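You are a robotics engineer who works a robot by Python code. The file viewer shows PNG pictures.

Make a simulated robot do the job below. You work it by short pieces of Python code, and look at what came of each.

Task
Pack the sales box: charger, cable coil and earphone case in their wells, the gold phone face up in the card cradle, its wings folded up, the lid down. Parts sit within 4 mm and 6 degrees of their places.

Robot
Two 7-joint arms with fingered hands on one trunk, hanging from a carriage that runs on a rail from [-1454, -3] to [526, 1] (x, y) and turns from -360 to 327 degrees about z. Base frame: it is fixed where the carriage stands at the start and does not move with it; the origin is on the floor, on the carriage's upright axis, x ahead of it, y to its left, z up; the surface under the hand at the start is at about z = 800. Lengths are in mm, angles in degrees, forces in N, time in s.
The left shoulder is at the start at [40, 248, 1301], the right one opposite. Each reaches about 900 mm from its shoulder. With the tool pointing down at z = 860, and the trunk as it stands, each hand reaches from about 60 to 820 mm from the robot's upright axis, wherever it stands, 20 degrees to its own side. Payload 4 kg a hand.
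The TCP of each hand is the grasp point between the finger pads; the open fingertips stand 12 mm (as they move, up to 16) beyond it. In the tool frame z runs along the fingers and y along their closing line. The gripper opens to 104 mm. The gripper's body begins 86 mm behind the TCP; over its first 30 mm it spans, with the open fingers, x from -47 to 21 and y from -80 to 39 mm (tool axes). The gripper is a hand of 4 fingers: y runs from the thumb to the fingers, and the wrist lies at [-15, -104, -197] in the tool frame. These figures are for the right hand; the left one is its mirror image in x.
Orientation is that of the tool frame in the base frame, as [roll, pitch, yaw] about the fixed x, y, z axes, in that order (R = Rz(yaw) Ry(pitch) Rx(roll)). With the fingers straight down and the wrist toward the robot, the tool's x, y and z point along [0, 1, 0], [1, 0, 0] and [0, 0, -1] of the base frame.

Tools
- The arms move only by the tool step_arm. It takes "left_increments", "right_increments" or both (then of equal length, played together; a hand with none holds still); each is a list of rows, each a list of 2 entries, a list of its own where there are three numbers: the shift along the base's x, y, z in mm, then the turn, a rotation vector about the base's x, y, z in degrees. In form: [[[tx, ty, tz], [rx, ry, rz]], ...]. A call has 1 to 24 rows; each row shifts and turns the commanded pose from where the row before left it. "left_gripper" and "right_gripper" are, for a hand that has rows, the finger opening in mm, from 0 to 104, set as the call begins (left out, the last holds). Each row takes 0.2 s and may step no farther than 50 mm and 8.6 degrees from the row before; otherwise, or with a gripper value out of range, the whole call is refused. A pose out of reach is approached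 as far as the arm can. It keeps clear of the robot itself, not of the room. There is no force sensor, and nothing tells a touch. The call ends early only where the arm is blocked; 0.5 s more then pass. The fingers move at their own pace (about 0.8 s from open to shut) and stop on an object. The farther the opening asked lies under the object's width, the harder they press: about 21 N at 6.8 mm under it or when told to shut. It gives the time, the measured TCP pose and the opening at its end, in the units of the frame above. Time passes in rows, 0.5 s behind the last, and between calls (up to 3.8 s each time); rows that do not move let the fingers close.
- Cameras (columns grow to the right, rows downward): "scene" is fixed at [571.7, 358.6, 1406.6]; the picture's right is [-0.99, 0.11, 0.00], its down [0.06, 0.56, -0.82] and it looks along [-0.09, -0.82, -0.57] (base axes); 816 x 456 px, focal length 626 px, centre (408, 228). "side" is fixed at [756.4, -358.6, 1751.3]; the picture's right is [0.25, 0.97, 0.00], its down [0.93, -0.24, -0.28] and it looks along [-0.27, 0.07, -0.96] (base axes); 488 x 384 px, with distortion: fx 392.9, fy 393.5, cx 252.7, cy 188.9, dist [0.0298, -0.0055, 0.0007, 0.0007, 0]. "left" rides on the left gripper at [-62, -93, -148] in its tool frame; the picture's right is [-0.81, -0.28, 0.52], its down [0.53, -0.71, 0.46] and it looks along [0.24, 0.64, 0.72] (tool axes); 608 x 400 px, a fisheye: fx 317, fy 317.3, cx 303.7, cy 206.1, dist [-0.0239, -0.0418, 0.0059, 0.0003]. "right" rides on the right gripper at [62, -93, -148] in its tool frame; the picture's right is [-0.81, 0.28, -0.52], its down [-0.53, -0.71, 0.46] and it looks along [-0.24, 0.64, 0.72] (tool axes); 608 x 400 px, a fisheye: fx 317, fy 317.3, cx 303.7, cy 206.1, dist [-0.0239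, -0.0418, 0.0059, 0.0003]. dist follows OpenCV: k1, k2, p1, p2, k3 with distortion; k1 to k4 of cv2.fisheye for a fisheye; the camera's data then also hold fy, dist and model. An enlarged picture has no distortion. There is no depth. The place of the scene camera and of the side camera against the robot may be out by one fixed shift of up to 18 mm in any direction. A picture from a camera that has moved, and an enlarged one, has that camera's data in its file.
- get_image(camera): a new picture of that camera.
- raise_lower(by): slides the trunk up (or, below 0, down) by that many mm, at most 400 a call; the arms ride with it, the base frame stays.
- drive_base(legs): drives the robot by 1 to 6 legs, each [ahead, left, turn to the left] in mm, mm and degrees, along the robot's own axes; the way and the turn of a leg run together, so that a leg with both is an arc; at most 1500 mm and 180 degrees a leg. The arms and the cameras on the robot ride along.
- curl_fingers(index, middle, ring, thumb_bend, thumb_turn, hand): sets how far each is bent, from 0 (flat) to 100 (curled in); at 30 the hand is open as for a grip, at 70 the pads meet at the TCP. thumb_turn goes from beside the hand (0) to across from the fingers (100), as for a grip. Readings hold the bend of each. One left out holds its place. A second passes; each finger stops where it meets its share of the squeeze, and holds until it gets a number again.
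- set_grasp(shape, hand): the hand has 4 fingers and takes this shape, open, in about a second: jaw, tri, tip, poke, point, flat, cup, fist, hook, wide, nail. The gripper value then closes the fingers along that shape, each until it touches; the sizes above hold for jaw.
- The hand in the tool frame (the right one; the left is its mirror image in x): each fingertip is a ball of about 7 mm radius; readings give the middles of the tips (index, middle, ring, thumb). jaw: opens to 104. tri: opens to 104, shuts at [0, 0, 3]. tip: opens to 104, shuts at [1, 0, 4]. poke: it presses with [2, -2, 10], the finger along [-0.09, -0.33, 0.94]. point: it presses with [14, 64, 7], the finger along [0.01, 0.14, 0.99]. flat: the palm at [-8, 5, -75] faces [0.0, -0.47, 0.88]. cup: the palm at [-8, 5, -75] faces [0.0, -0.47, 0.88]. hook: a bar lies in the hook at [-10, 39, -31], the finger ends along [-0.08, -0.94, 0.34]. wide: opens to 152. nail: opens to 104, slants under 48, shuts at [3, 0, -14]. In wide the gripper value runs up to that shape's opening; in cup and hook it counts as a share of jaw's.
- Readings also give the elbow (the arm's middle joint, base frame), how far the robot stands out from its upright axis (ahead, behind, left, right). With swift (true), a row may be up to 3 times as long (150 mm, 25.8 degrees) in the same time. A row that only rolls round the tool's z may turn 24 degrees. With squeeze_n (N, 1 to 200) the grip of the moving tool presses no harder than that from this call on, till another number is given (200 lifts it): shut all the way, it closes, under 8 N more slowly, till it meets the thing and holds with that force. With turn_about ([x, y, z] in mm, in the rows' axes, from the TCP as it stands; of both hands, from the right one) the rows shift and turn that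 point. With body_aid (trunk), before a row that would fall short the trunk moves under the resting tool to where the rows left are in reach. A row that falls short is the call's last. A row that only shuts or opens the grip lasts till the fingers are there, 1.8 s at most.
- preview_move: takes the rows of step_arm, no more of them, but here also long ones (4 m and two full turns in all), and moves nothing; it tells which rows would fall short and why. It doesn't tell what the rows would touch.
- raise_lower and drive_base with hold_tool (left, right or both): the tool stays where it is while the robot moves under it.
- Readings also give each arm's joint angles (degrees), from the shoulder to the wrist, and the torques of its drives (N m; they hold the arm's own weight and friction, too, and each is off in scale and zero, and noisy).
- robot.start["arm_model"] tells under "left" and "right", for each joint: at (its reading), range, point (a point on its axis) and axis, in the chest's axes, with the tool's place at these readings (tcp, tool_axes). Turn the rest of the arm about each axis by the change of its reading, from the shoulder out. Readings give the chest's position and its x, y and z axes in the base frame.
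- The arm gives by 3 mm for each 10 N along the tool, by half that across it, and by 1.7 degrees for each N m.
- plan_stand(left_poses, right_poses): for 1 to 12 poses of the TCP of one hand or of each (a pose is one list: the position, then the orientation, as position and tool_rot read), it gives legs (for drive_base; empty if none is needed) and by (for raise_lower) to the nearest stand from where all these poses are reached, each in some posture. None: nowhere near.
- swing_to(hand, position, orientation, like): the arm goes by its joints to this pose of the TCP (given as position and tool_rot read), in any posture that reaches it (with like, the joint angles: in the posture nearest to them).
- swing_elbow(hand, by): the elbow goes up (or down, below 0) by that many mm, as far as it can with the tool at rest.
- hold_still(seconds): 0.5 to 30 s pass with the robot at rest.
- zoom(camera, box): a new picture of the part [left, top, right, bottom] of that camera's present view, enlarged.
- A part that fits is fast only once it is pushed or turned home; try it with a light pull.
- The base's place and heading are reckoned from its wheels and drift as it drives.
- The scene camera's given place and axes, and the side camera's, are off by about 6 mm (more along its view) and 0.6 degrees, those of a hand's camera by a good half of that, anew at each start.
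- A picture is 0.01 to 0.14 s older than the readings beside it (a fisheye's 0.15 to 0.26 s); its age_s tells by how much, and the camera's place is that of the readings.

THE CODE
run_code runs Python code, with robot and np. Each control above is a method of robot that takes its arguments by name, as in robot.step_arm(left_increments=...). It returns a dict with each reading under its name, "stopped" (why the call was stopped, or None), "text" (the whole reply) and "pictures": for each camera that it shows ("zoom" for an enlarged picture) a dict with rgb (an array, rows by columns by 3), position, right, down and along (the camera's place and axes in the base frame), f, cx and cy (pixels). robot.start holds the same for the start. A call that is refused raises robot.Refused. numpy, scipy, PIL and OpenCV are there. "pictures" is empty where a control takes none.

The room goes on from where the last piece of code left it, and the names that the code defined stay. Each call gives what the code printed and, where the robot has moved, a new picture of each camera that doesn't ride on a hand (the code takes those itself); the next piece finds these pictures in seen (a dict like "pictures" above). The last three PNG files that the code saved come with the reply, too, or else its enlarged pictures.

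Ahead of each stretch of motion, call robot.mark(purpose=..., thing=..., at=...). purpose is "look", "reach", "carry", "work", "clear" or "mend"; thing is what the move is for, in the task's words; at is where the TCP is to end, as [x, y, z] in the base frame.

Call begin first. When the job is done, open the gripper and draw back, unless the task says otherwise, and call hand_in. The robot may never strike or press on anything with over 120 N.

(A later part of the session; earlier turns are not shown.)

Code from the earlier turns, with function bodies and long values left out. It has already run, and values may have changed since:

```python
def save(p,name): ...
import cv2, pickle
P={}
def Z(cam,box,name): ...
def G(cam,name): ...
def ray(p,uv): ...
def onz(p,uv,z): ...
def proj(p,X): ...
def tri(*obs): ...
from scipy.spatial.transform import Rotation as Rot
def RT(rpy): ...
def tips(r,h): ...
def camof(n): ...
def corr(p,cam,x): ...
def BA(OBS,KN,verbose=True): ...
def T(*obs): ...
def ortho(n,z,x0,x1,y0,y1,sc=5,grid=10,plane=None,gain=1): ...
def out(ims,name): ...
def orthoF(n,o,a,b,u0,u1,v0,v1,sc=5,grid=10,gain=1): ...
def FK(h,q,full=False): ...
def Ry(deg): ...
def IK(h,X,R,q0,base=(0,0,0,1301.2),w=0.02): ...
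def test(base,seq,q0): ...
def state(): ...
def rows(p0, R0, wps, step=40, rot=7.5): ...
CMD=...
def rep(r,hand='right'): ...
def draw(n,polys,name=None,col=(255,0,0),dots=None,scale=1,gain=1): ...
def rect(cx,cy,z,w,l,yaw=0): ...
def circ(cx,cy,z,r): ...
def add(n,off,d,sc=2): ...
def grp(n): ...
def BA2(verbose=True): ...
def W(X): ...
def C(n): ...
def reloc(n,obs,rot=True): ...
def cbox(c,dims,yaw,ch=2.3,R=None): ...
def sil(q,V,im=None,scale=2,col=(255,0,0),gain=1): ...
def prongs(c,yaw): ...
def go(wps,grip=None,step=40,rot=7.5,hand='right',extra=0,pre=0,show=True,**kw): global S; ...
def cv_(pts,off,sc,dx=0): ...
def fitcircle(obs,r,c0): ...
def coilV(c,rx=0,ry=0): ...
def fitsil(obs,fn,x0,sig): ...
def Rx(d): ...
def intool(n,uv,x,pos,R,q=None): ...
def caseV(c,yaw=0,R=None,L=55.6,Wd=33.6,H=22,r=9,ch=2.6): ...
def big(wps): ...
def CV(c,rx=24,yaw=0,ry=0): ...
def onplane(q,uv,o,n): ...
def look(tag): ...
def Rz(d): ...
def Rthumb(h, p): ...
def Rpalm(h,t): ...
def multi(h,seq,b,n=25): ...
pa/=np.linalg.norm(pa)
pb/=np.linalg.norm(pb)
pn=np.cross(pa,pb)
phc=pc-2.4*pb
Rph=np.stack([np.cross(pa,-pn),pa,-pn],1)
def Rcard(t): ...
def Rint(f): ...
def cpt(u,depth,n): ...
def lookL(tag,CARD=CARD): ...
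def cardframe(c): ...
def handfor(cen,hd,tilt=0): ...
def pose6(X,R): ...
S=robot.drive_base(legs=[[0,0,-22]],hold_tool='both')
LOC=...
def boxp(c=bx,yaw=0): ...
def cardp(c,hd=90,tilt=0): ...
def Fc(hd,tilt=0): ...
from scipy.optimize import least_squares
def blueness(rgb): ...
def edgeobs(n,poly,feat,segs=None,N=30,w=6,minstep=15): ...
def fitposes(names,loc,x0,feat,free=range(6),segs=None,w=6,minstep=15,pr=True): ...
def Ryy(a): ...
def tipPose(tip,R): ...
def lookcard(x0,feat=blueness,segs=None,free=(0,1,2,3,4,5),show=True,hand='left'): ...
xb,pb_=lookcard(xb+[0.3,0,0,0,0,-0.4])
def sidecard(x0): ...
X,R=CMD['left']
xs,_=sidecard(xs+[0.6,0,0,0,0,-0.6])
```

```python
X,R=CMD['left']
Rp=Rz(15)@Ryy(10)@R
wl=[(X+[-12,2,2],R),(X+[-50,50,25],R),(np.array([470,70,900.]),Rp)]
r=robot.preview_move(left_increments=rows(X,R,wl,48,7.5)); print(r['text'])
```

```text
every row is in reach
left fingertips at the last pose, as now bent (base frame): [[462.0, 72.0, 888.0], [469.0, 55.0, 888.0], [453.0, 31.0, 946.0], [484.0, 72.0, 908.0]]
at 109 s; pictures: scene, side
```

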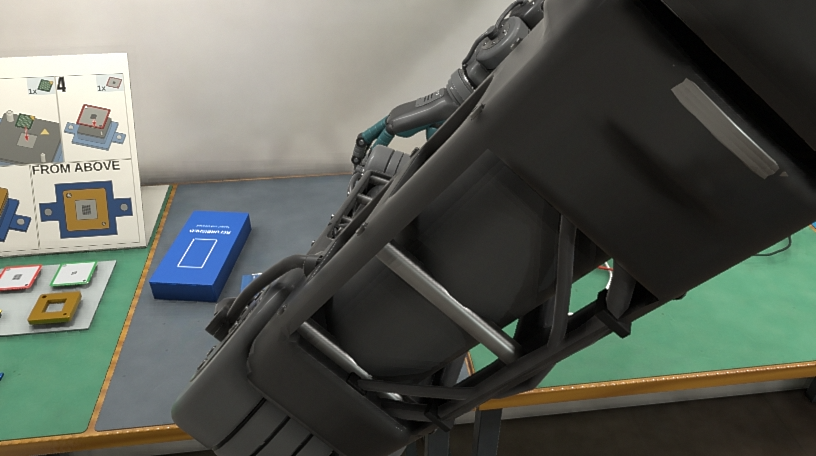

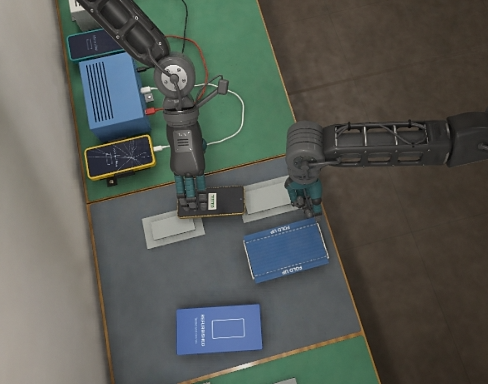

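```python
q0=np.array(S['left_joint angles']); print(S['left_elbow'], S['chest position'])
base=(285.3,0.4,-22.4,1411)
sc=C('sc_a0')
def trace(wl):
    q=q0.copy(); p,Rr=CMD['left']
    for rw in rows(p,Rr,wl,25,5):
        p=p+rw[0]; Rr=Rot.from_rotvec(np.radians(rw[1])).as_matrix()@Rr
        q,e,el=IK('left',p,Rr,q,base)
    return q.round(0),round(e,1),el.round(0),proj(sc,el).round(0)
for P_,Rp in [([470,70,900],Rz(15)@Ryy(10)@R),([450,100,880],Rz(-30)@Ryy(20)@R),([430,60,880],Rz(-45)@Ryy(20)@R),([400,20,880],Rz(-45)@Ryy(10)@R),([420,150,850],Rz(-40)@Ryy(30)@R)]:
    wl=[(X+[-12,2,2],R),(X+[-50,50,25],R),(np.array(P_,float),Rp)]
    print(P_,trace(wl))
```

```text
[598.5, 133.2, 1149.7] [285.3, 0.4, 1411.0]
[470, 70, 900] (array([  29.,   39., -104.,  129.,   17.,  -91.,  -34.]), np.float64(0.0), array([ 602.,  333., 1170.]), array([[268., 994.]]))
[450, 100, 880] (array([ 16.,  50., -96., 132.,  16., -82., -88.]), np.float64(0.0), array([ 561.,  402., 1186.]), array([[ 523., 1704.]]))
[430, 60, 880] (array([  21.,   41., -102.,  129.,   17.,  -87.,  -97.]), np.float64(0.0), array([ 571.,  358., 1162.]), array([[ 411., 1155.]]))
[400, 20, 880] (array([   4.,   35.,  -94.,  125.,   -4.,  -88., -101.]), np.float64(0.0), array([ 495.,  359., 1129.]), array([[ 709., 1092.]]))
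[420, 150, 850] (array([  12.,   53.,  -95.,  128.,   22.,  -80., -102.]), np.float64(0.0), array([ 548.,  422., 1196.]), array([[ 717., 2216.]]))
at 109 s; pictures: none, as the robot has not moved
```

```python
Rp=Rz(-15)@Ryy(10)@R
wl=[(X+[-12,2,2],R),(X+[-50,50,20],R),(np.array([470,15,900.]),Rp)]
print(trace(wl))
robot.mark(purpose='clear',thing='card cradle',at=[470,15,900])
go(wl,hand='left',step=48)
robot.mark(purpose='reach',thing='gold phone',at=[502,-397,820])
S=robot.set_grasp(shape='tri',hand='right'); rep(S,'right')
print(S['left_elbow'])
xb,pb_=lookcard([660.4,-259.2,847.5,0,0,90.6],hand='right')
Z('scene',[345,210,445,310],'sc_p1');Z('side',[165,170,255,240],'sd_p1');G('right','R9a')
out([P['sc_p1']['rgb'],P['sd_p1']['rgb'],P['R9a']['rgb']],'o2.png')
```

```text
(array([  31.,   32., -106.,  126.,   17.,  -90.,  -61.]), np.float64(0.0), array([ 606.,  298., 1159.]), array([[265., 810.]]))
t 110.5 stopped None pos [471.3, 12.7, 906.2] err [ 1.3 -2.3  6.2] [-0.1  0.3 -0.2] open 13.2 bend [65.0, 65.0, 95.0, 65.0, 100.0]
  tips [[-8.4, 14.3, 4.7], [8.5, 13.9, 4.1], [25.5, -7.5, -54.6], [0.3, -14.4, 2.8]] q [32.0, 32.4, -105.4, 127.0, 18.1, -90.8, -60.7] chest [285.4, 0.3, 1411.0]
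t 111.4 stopped None pos [485.0, -399.3, 948.8] err [-5.   0.7 -1.2] [-0.2  0.1 -0.4] open 96.9 bend [30.0, 30.0, 92.0, 34.0, 97.0]
  tips [[8.0, 59.1, 3.2], [-9.2, 59.8, 4.9], [-24.6, -7.0, -49.7], [-0.2, -59.1, 1.7]] q [-2.8, 83.4, -55.9, 129.3, -24.1, -36.5, 98.5] chest [285.3, 0.4, 1411.0]
[609.5, 295.4, 1160.4]
[ 661.15 -259.03  847.57   -0.12   -0.2    90.54] n 240 med 0.5
[[ 544.1 -404.1  956.1]
 [ 541.5 -421.   953.7]
 [ 464.4 -422.6  995.2]
 [ 428.4 -386.8  937.1]]
at 114 s; pictures: scene, side, sd_p1.png, R9a.png, o2.png
```

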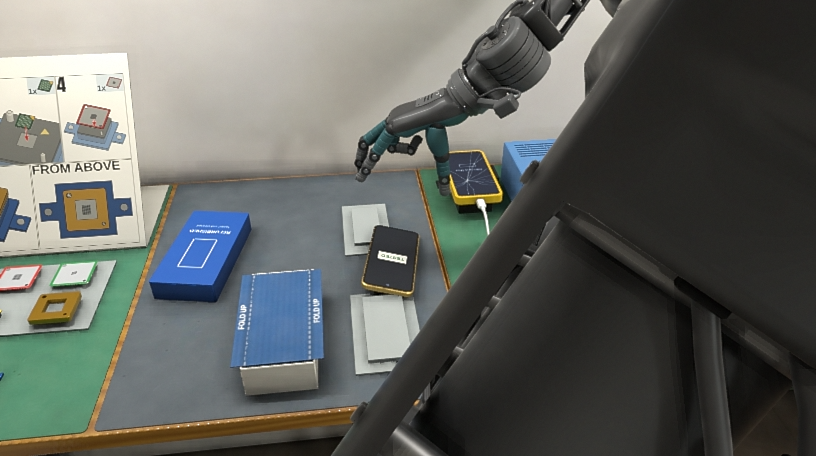

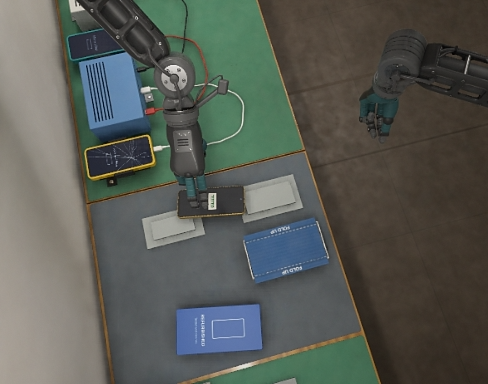

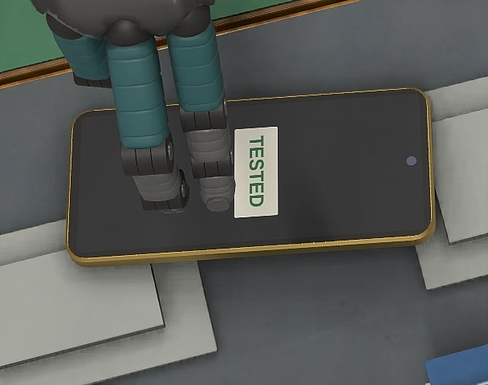

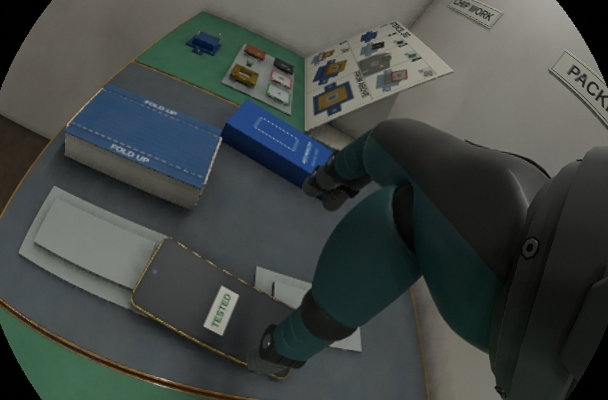

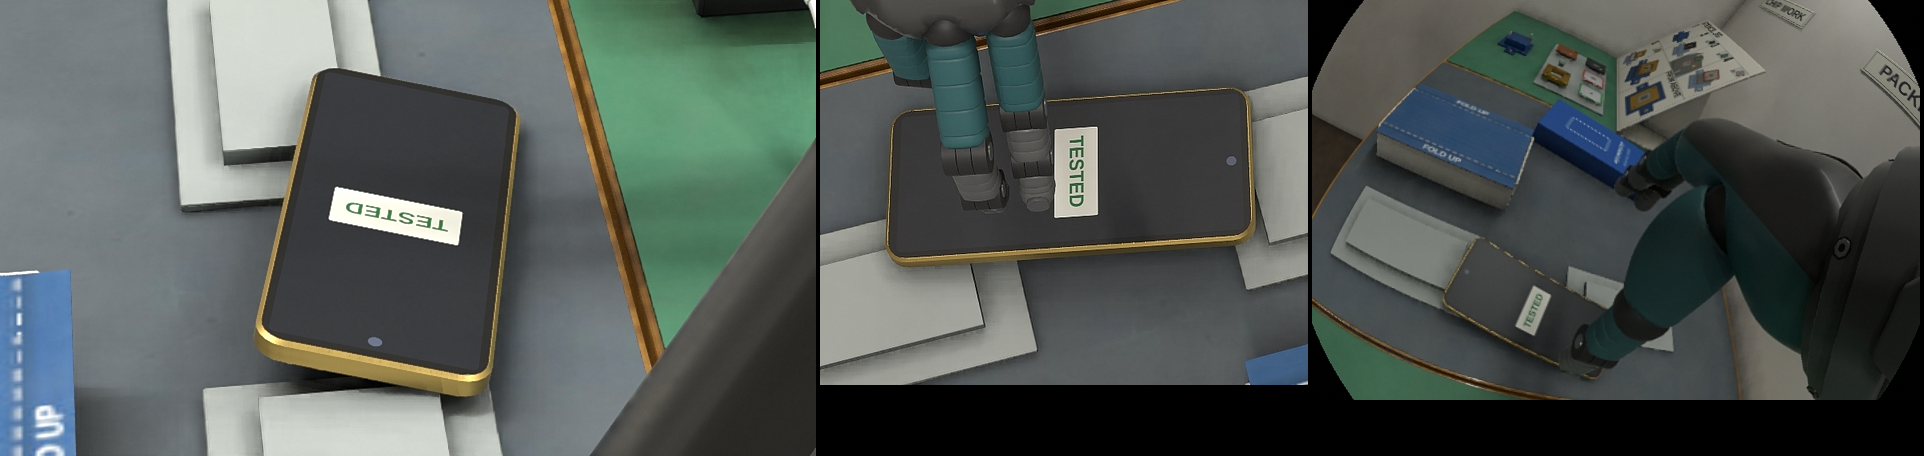

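```python
xs,_=sidecard(xs)
Z('scene',[222,335,342,402],'sc_c1');Z('side',[282,210,352,270],'sd_c1');Z('side',[222,222,292,288],'sd_c2');Z('scene',[222,255,342,322],'sc_c2')
out([np.concatenate([ortho('sd_c1',846,600,720,-185,-165,sc=12,grid=5),ortho('sc_c1',846,600,720,-185,-165,sc=12,grid=5),ortho('sd_c2',846,600,720,-355,-335,sc=12,grid=5),ortho('sc_c2',846,600,720,-355,-335,sc=12,grid=5)],0)],'o1.png')
def rrect(w,l,r,n=8):
    pts=[]
    for k,(sx,sy) in enumerate([(1,1),(-1,1),(-1,-1),(1,-1)]):
        for a in np.linspace(k*90,k*90+90,n): pts.append([sx*(w/2-r)+r*np.cos(np.radians(a)),sy*(l/2-r)+r*np.sin(np.radians(a)),0])
    return np.array(pts)
Fp=np.stack([pa,pb,pn],1); print(Fp.round(3),phc)
def phonep(c,F,w=74,l=162,t=9): return [c+(rrect(w,l,9)+[0,0,z])@F.T for z in (0,-t)]
out([draw('sc_p1',phonep(phc,Fp),scale=2)[80:850,400:1150],draw('sd_p1',phonep(phc,Fp),scale=2)],'o2.png')
```

```text
[ 660.65 -259.19  847.      0.      0.     90.54] n 120 med 0.49
+y end off -0.05  -y end off 1.25 y off -0.44
[[ 0.96  0.2  -0.18]
 [-0.21  0.98 -0.02]
 [ 0.17  0.06  0.98]] [ 501.35 -397.46  819.31]
at 117 s; pictures: sc_c2.png, o1.png, o2.png
```

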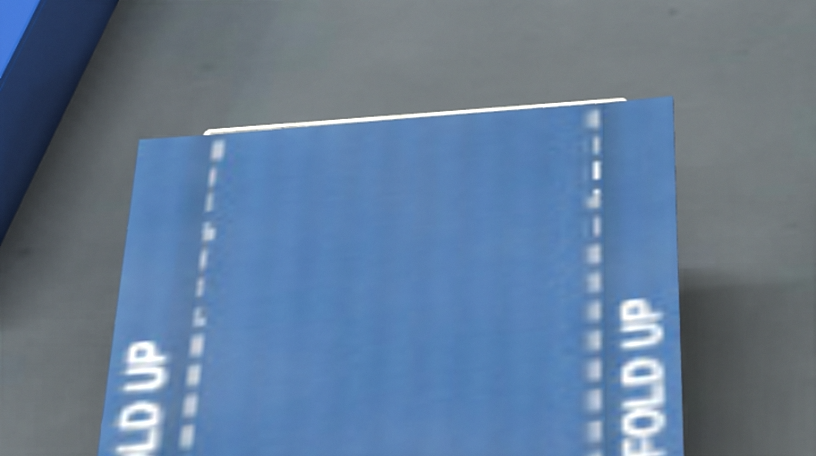

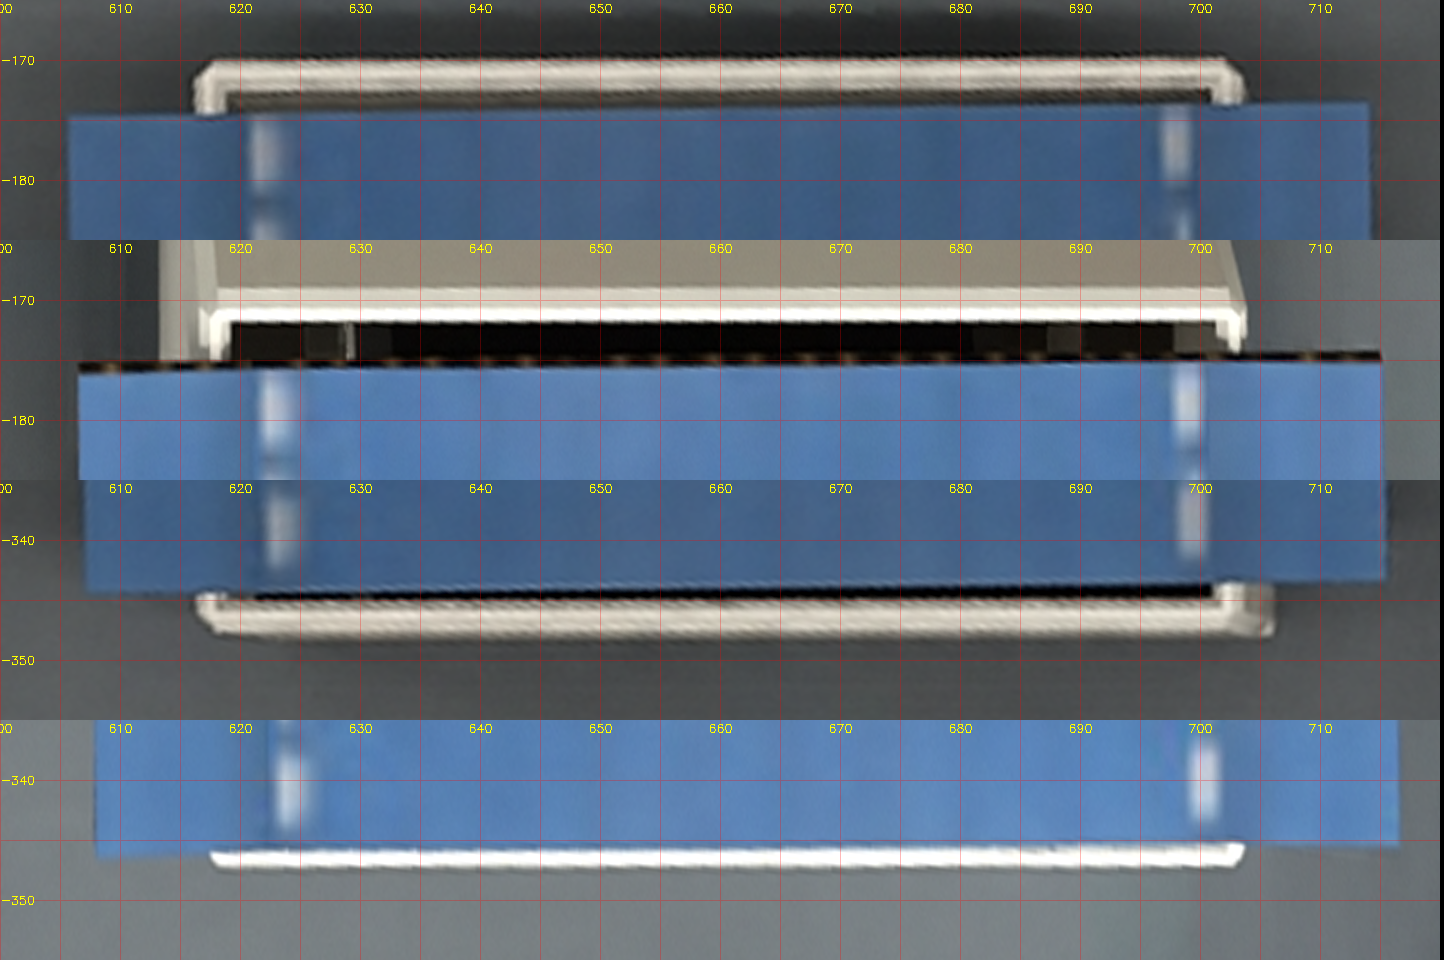

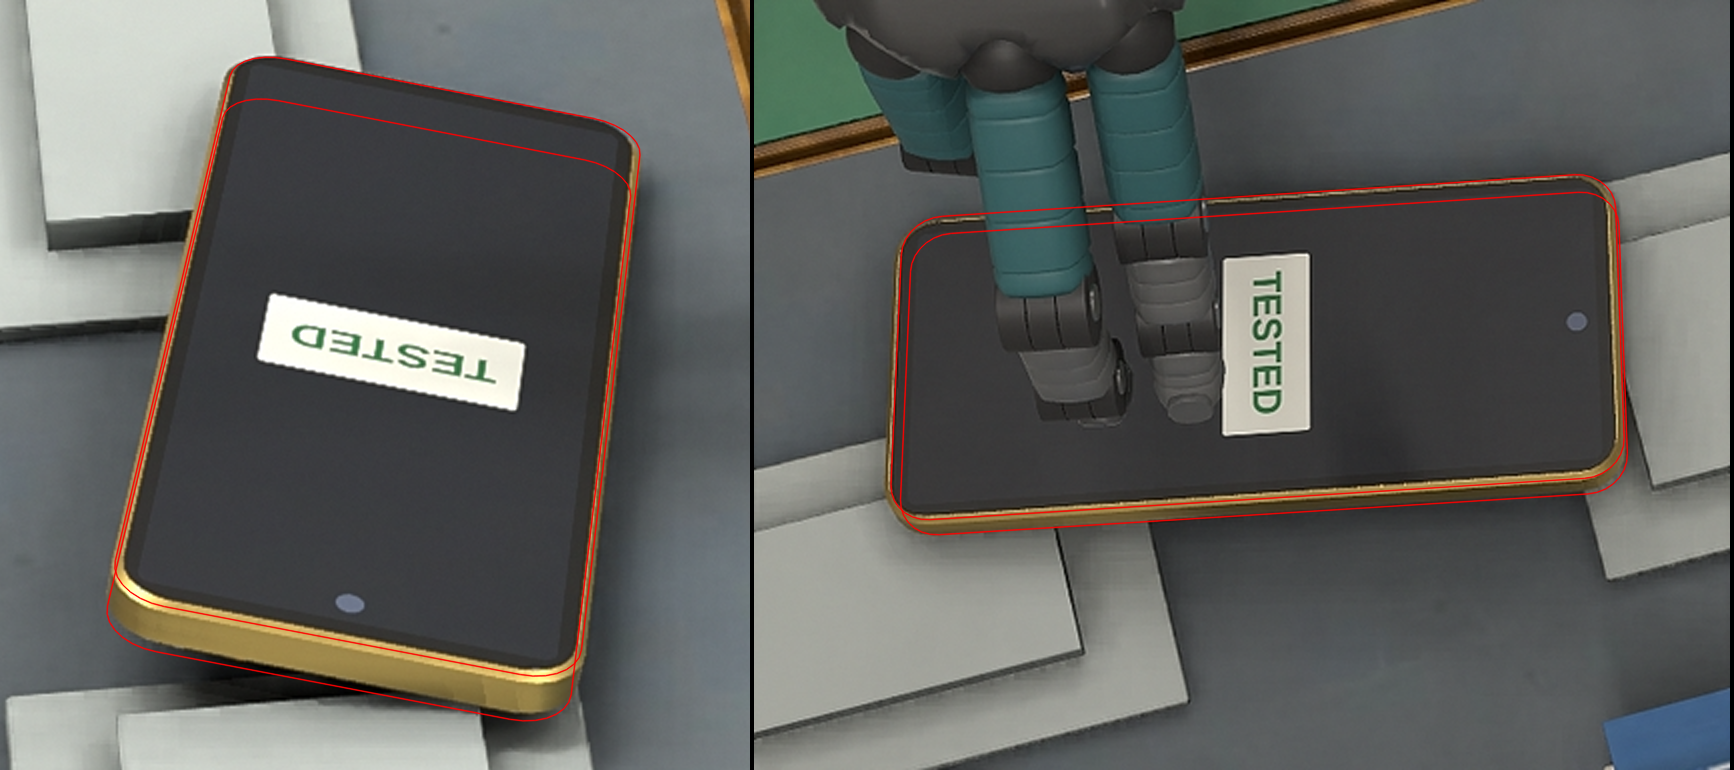

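```python
Rr=RT(S['right_tool_rot']); CMD['right']=(np.array([486.0,-399.3,948.8]),Rr)
Rg=Rph@Rot.from_euler('x',-0.0,degrees=True).as_matrix()
print((Fp.T@Rg).round(3))
# grasp: balls about 3.8 under the top face
Xg=phc+pn*(0.2)+pa*1.5
Xpre=Xg+pn*24
print(Xg.round(1),Xpre.round(1))
robot.mark(purpose='reach',thing='gold phone',at=Xg.round(0).tolist())
go([(Xpre,Rg,36)],grip=90,squeeze_n=200)
Z('scene',[335,200,455,310],'sc_p2');Z('side',[165,170,255,240],'sd_p2');G('right','R9b')
tp=tips(S,'right'); print(((tp-phc)@Fp).round(1))
out([draw('sc_p2',phonep(phc,Fp),dots=tp,scale=1.6)[:,250:1100],draw('sd_p2',phonep(phc,Fp),dots=tp,scale=1.9)],'o1.png')
out(draw('R9b',phonep(phc,Fp),dots=tp,scale=2,gain=1.5),'o2.png')
```

```text
[[-0.  1.  0.]
 [ 1.  0. -0.]
 [-0. -0. -1.]]
[ 502.8 -397.8  819.8] [ 498.5 -398.2  843.4]
t 117.9 stopped None pos [496.2, -401.5, 843.1] err [-2.3 -3.3 -0.3] [-0.1  0.  -0. ] open 87.8 bend [36.0, 36.0, 95.0, 37.0, 98.0]
  tips [[7.8, 51.7, 4.0], [-8.8, 52.7, 3.9], [-25.1, -6.8, -54.3], [0.3, -52.6, 2.8]] q [-4.1, 66.3, -56.3, 109.4, -33.4, -29.3, 98.2] chest [285.3, 0.3, 1411.1]
[[ 51.6   4.1  20.4]
 [ 52.6 -12.5  20.5]
 [ -6.8 -28.7  78.7]
 [-52.7  -3.4  21.6]]
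at 118 s; pictures: scene, side, R9b.png, o1.png, o2.png
```

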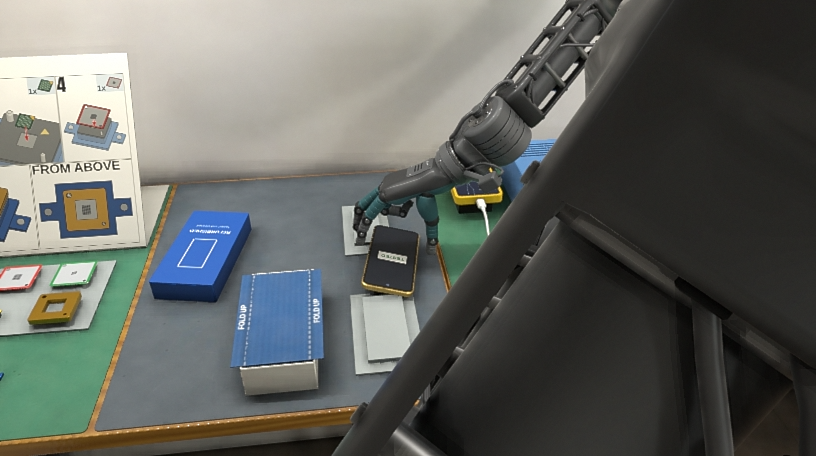

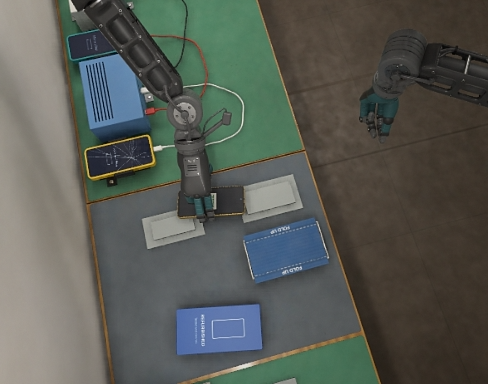

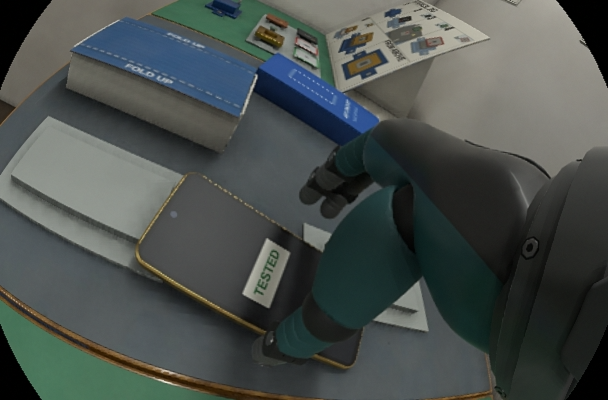

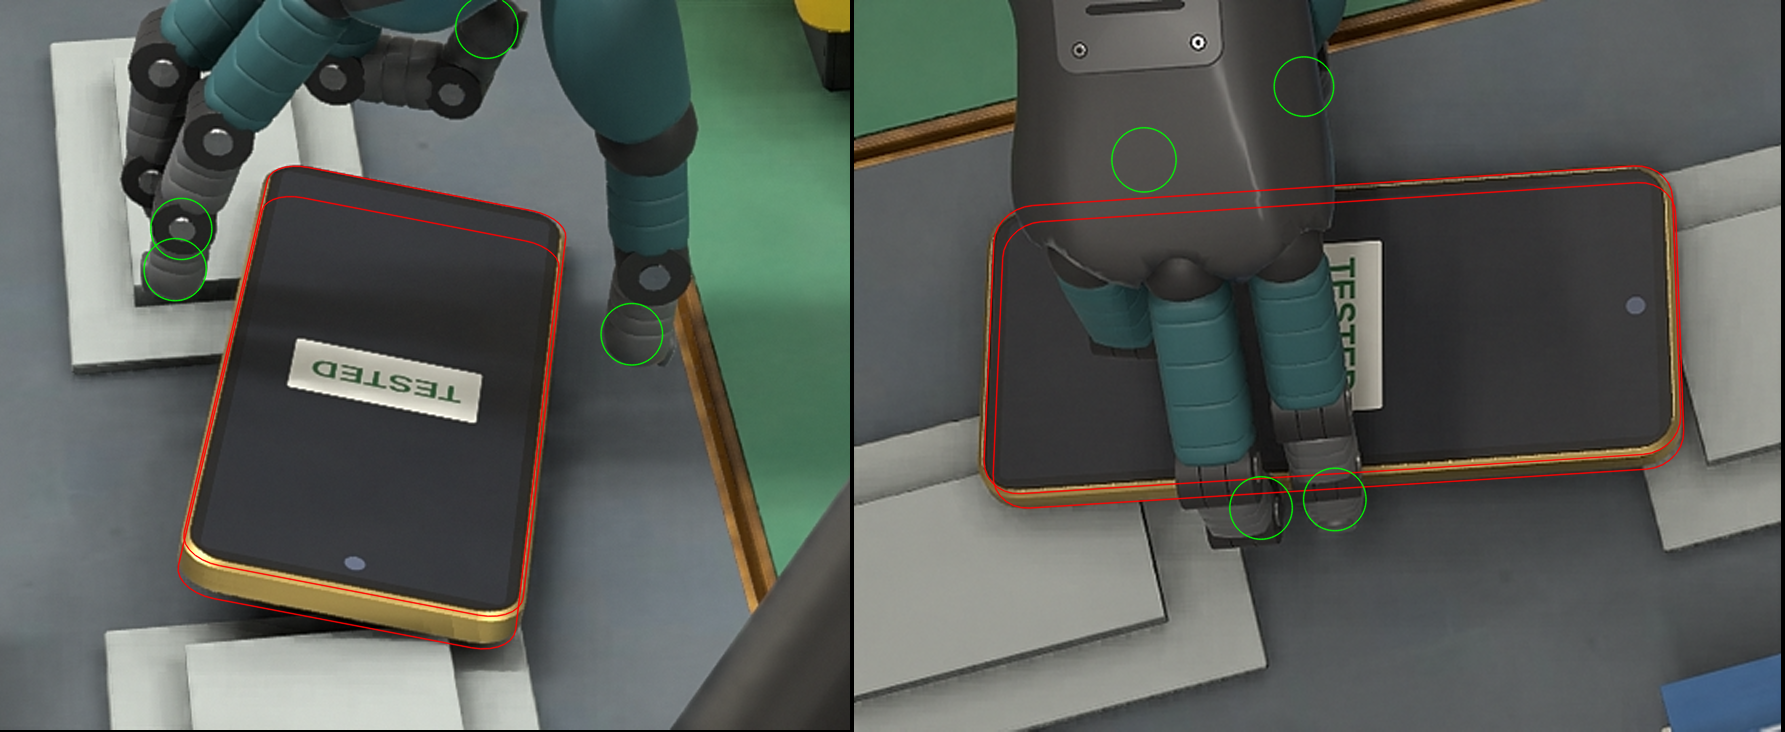

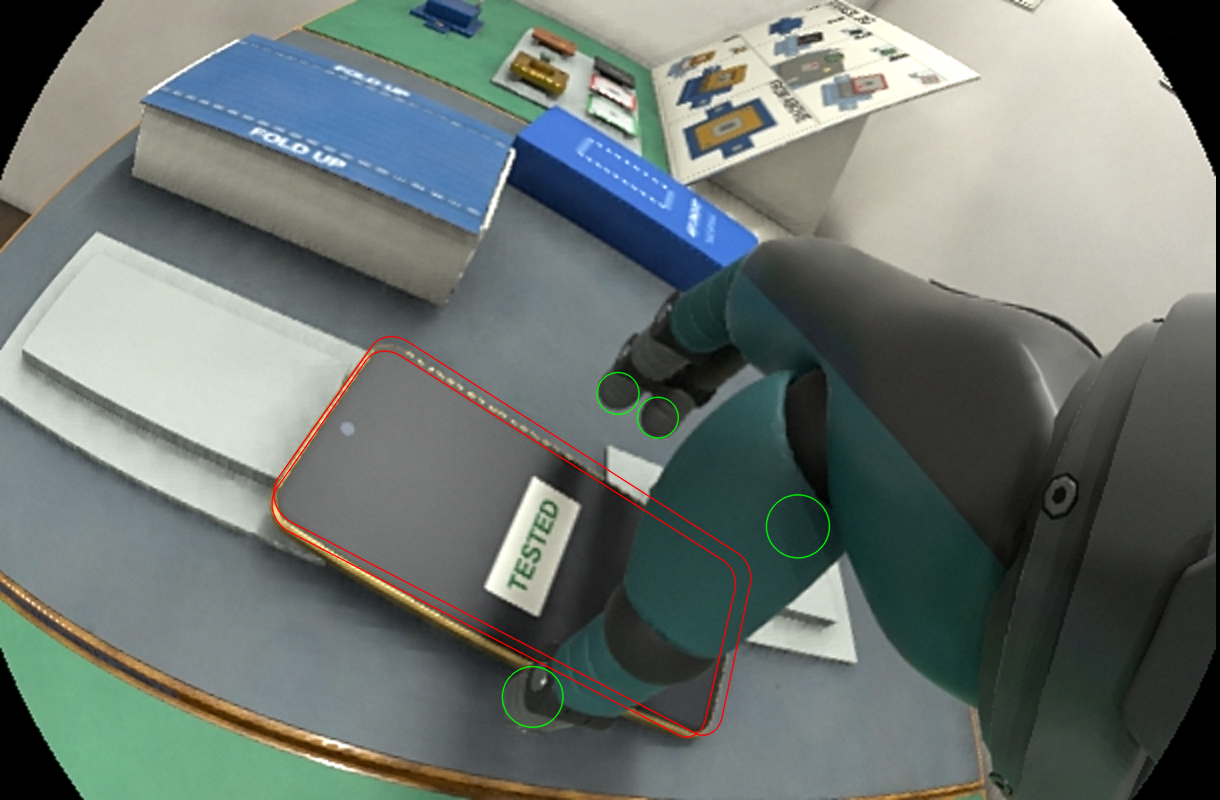

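```python
G('right','R9b'); Z('scene',[335,200,455,310],'sc_p2')
out(draw('R9b',phonep(phc,Fp)+cardp([660.65,-259.19,847],90.54)[:1],dots=tp,scale=2,gain=1.5),'o2.png')
out(draw('sc_p2',phonep(phc,Fp),dots=tp,scale=2)[:,300:1300],'o1.png')
print(P['R9b'].keys())
```

```text
dict_keys(['position', 'right', 'down', 'along', 'f', 'cx', 'cy', 'fy', 'dist', 'model', 'age_s', 'rgb'])
at 118 s; pictures: sc_p2.png, o2.png, o1.png
```

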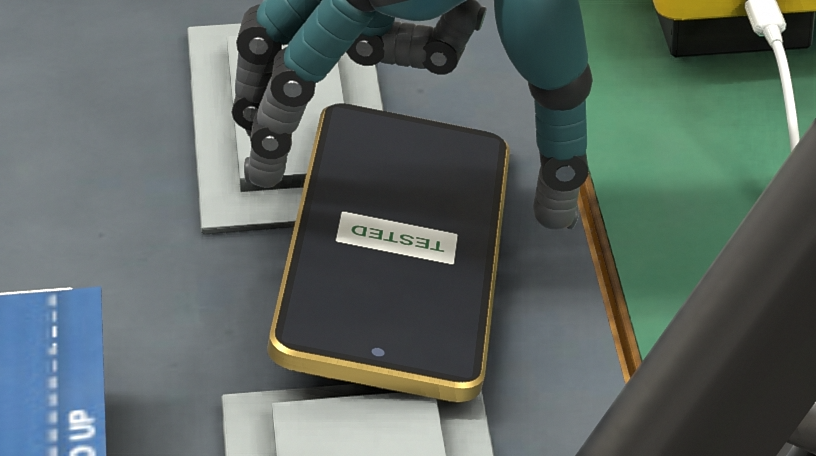

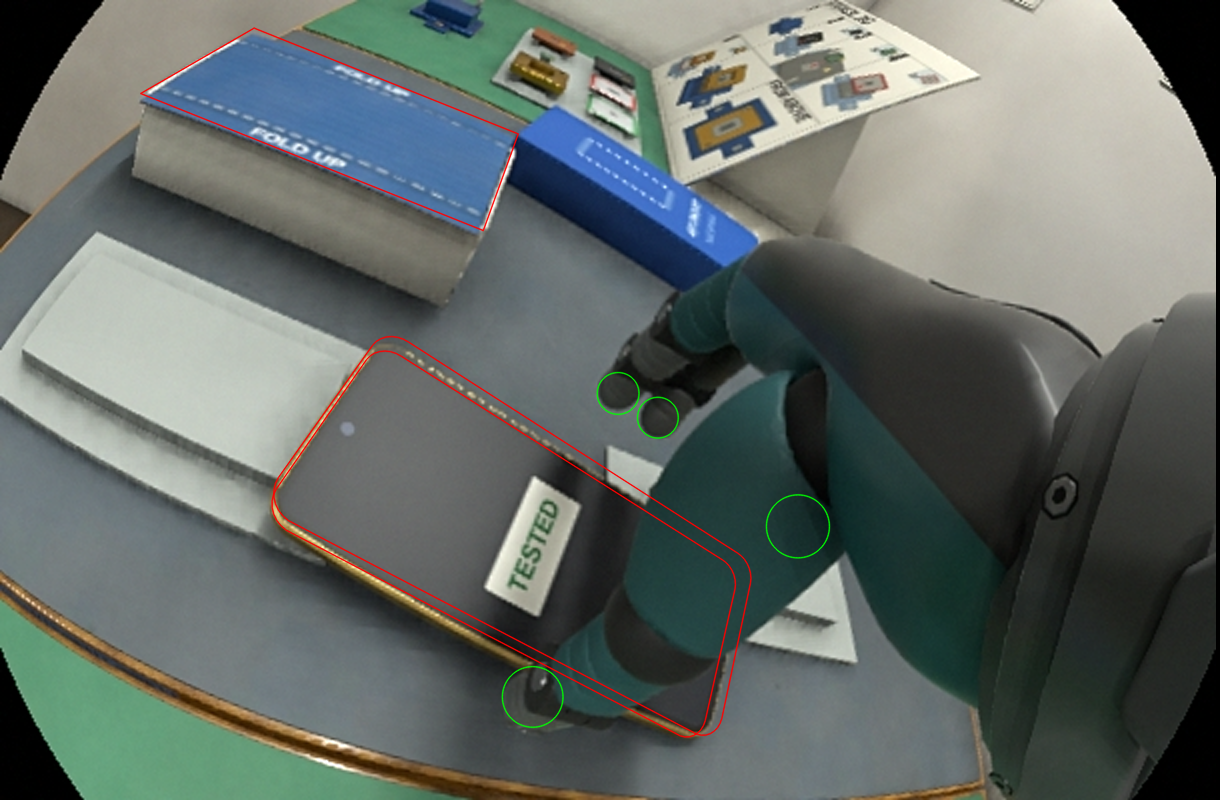

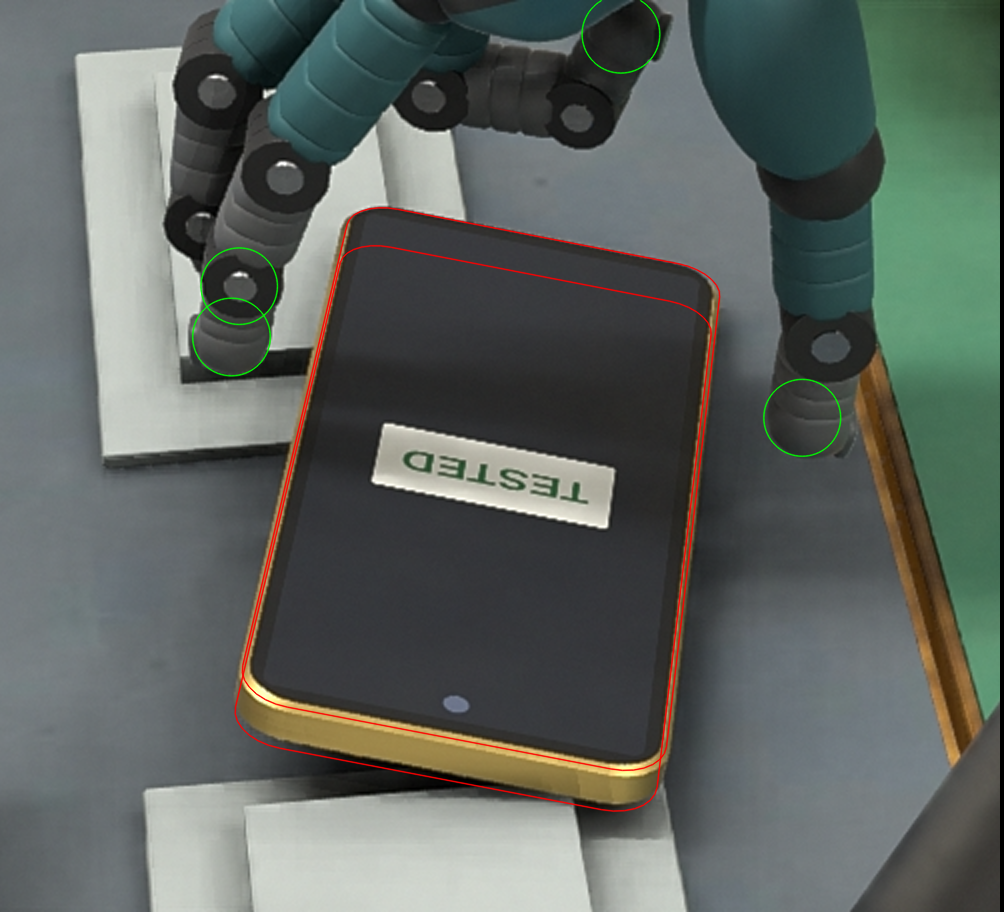

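```python
# label corners, scene zoom sc_p2 and side zoom sd_p1
lab_sc=[(341,211.5),(457.5,234),(454,264),(335.5,241.5)]
lab_sd=[(234.5,217.5),(234,128.5),(277.5,126.5),(278,215.5)]
LB=[]
for a,b in zip(lab_sc,lab_sd):
    r=T(('sc_p2',a),('sd_p1',b)); print(r); LB.append(r[0] if isinstance(r,tuple) else r)
LB=np.array(LB); print(((LB-phc)@Fp).round(2))
print(proj(C('R9b'),LB).round(1)*2, proj(C('R9b'),cardp([660.65,-259.19,847],90.54)[0]).round(1)*2)
im=cv2.resize(np.asarray(P['R9b']['rgb'])[220:330,220:330],None,fx=8,fy=8,interpolation=cv2.INTER_CUBIC)
im2=cv2.resize(np.asarray(P['R9b']['rgb'])[0:130,60:280],None,fx=5,fy=5,interpolation=cv2.INTER_CUBIC)
out([np.clip(im*1.3,0,255).astype(np.uint8),np.clip(im2*1.5,0,255).astype(np.uint8)],'o1.png')
```

```text
(array([ 521. , -408.9,  823. ]), [0.2, 0.2])
(array([ 478.8, -400.5,  815. ]), [0.2, 0.2])
(array([ 482.8, -381.4,  816.1]), [0.2, 0.2])
(array([ 524.8, -390.2,  823.7]), [0.1, 0.1])
[[ 21.92  -7.04   0.35]
 [-21.83  -7.74  -0.17]
 [-21.75  11.81  -0.16]
 [ 21.83  12.05   0.  ]]
[[588.2 500.6]
 [546.6 616.2]
 [491.  585.8]
 [540.  471.8]] [[253.2  27.2]
 [517.2 133. ]
 [482.4 229.6]
 [139.6  92.6]]
at 118 s; pictures: o1.png
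```

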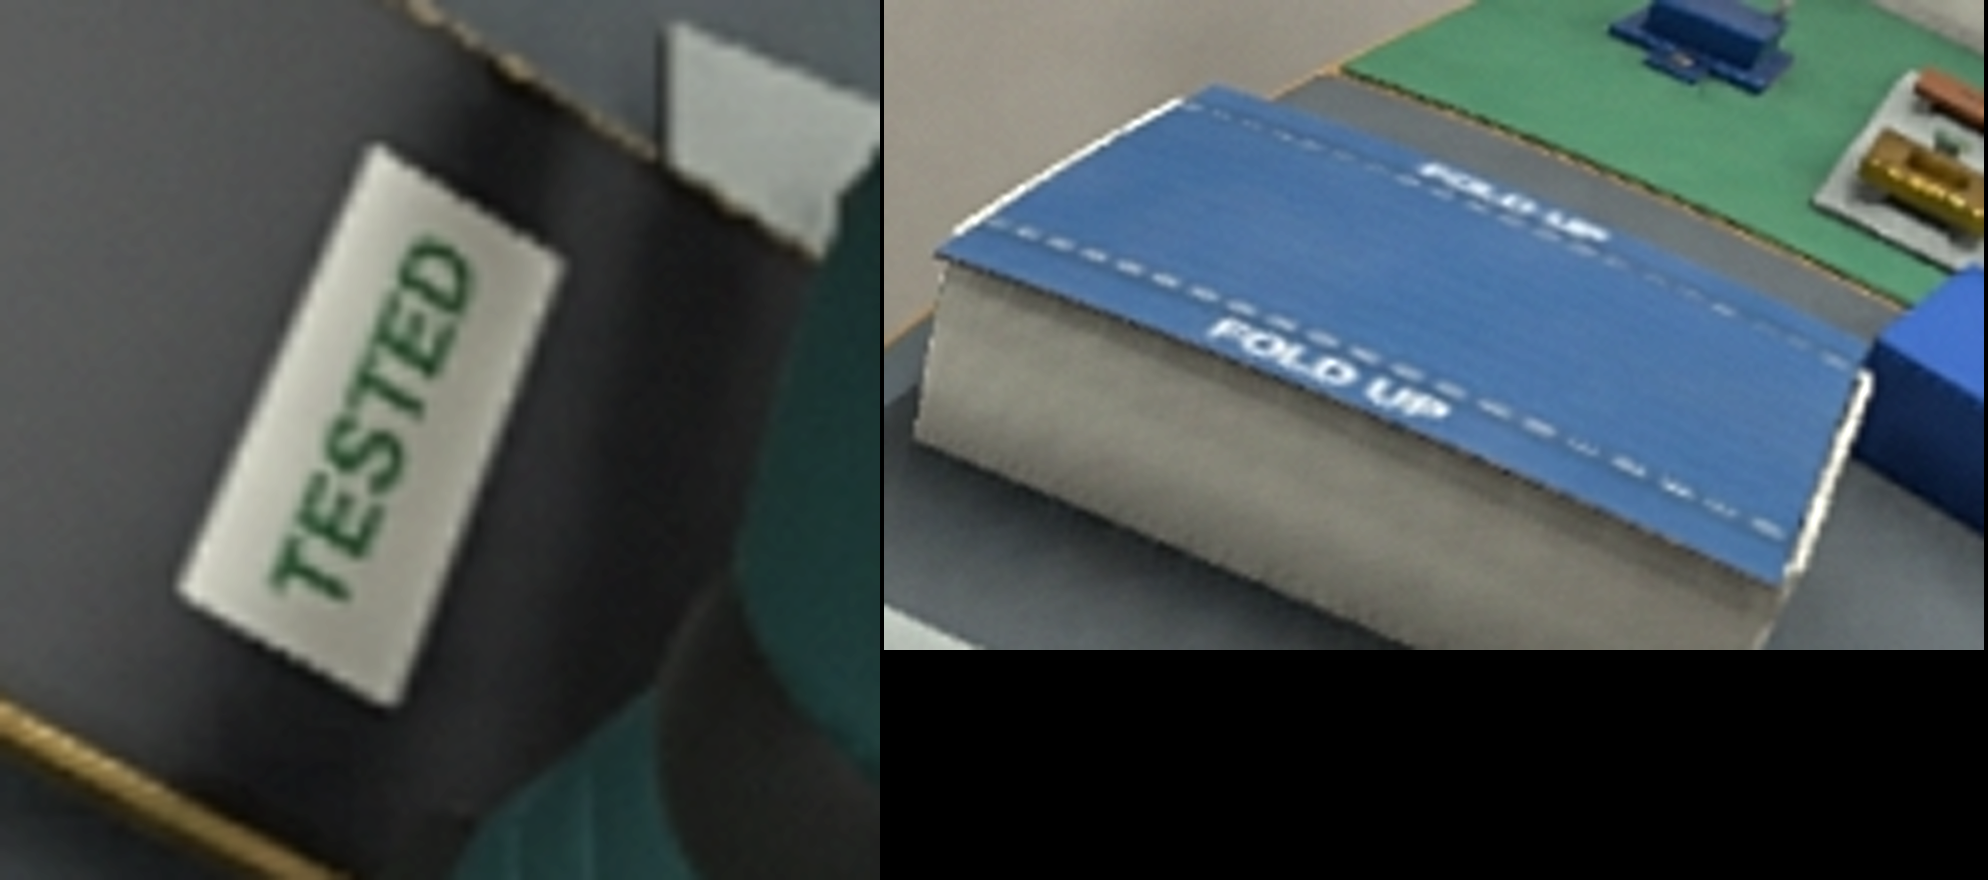

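```python
uvL=(np.array([(569,261),(398,712),(174,592),(373,139)])+.5)/8-.5+[220,220]
uvC=(np.array([(1212-884,84),(1778-884,584),(934-884,256)])+.5)/5-.5+[60,0]
cc=cardp([660.65,-259.19,847],90.54)[0]
Xs=np.vstack([LB,cc[[0,2,3]]]); UV=np.vstack([uvL,uvC])
q=C('R9b'); X0=np.array(S['right_position'])
def mv(q,v):
    Rr_=Rot.from_rotvec(np.radians(v[3:])).as_matrix(); p=dict(q); p['position']=X0+Rr_@(q['position']-X0)+v[:3]
    for k in('right','down','along'): p[k]=Rr_@q[k]
    return p
print((proj(q,Xs)-UV).round(1))
for wr in (100,1.0,0.3):
    r=least_squares(lambda v:np.r_[(proj(mv(q,v),Xs)-UV).ravel(),v[3:]*wr,v[:3]*0.05],np.zeros(6)); print(r.x.round(2),(r.x[:3]@Fp).round(2),r.fun[:14].round(1))
```

```text
[[ 3.4 -1.9]
 [ 4.  -0.5]
 [ 4.2 -0.7]
 [ 3.9 -1. ]
 [ 1.4 -2.8]
 [ 2.8 -1.6]
 [ 0.2 -4.5]]
[-1.14 -0.83  4.12  0.   -0.   -0.  ] [-0.23 -0.82  4.27] [-0.6 -0.6 -0.1 -0.1  0.6 -0.1  0.1  0.5  0.2 -0.1 -0.1  1.2 -0.5 -1.1]
[-0.33 -1.54  3.08  0.59  0.24  0.27] [ 0.52 -1.4   3.11] [-0.3 -0.8 -0.2  0.1  0.2  0.   0.3  0.3  0.4  0.2  0.   0.6 -0.6 -0.5]
[-0.18 -1.67  2.99  0.77  0.42  0.32] [ 0.69 -1.51  3.  ] [-0.2 -0.8 -0.3  0.2  0.1  0.1  0.3  0.2  0.5  0.2  0.1  0.4 -0.7 -0.2]
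at 118 s; pictures: none, as the robot has not moved
```

```python
im=draw('R9b',[],dots=tp[[0,1,3]],scale=8,gain=2.5)
a=im[160*8:235*8,280*8:355*8]; b=im[310*8:385*8,235*8:310*8]
raw=draw('R9b',[],scale=8,gain=2.5)
out([a,b,raw[160*8:235*8,280*8:355*8]],'o1.png')
Z('scene',[340,215,400,260],'sc_p3');Z('scene',[400,220,460,265],'sc_p4');Z('side',[180,195,230,235],'sd_p3')
out([draw('sc_p3',[],dots=tp,gain=1.5)[:,100:600],draw('sc_p4',[],dots=tp,gain=1.5)[:,150:650],draw('sd_p3',[],dots=tp,gain=1.6)],'o2.png')
```

```text
at 118 s; pictures: sc_p4.png, sd_p3.png, o2.png
```

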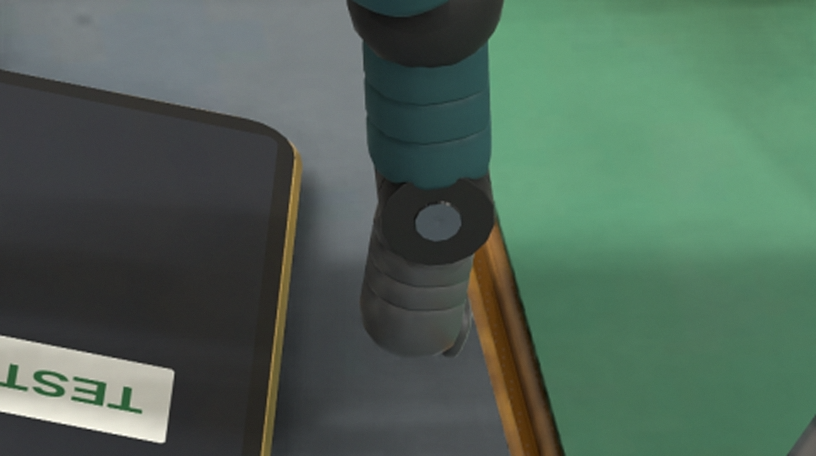

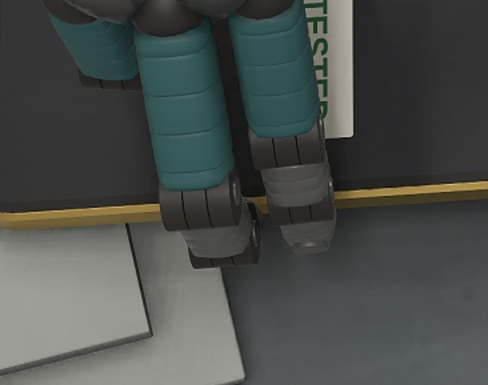

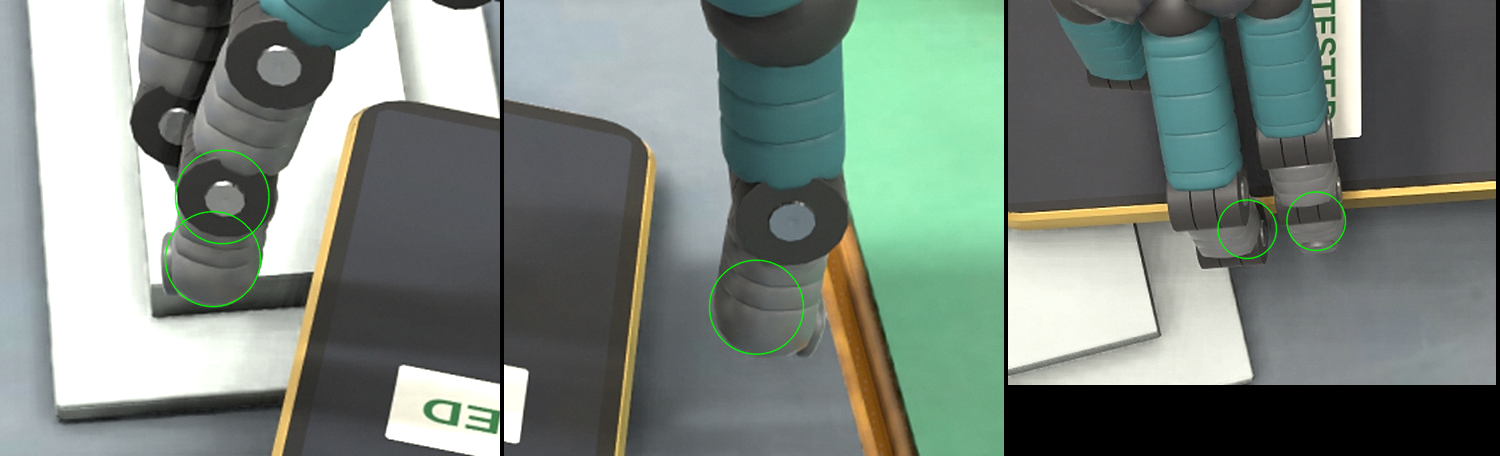

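```python
X,R=CMD['right']
Xg=X+pb*3.8+pa*0.8-pn*25.0
robot.mark(purpose='reach',thing='gold phone',at=Xg.round(0).tolist())
go([(X+pb*3.8+pa*0.8-pn*17,R,17),(Xg,R,8)],grip=85)
tp=tips(S,'right'); print(((tp-phc)@Fp).round(1))
Z('scene',[345,220,445,290],'sc_p2');Z('side',[165,170,255,240],'sd_p2')
out([draw('sc_p2',phonep(phc,Fp)[:1],dots=tp,scale=1.6,gain=1.3)[:,150:1150],draw('sd_p2',phonep(phc,Fp)[:1],dots=tp,scale=1.9)],'o1.png')
```

```text
t 119.0 stopped None pos [504.2, -396.4, 819.4] err [-0.3 -2.2  0.3] [-0.   0.1  0.1] open 86.0 bend [37.0, 37.0, 95.0, 37.0, 98.0]
  tips [[9.2, 49.5, 3.4], [-8.4, 50.0, 4.3], [-25.4, -6.7, -55.5], [-0.5, -51.6, 3.0]] q [-3.4, 61.7, -56.6, 104.5, -34.5, -28.0, 97.1] chest [285.4, 0.3, 1411.1]
[[ 52.   10.9  -4. ]
 [ 52.5  -6.7  -4.8]
 [ -4.  -23.8  55.1]
 [-49.1   1.   -3.3]]
at 119 s; pictures: scene, side, sc_p2.png, sd_p2.png, o1.png
```

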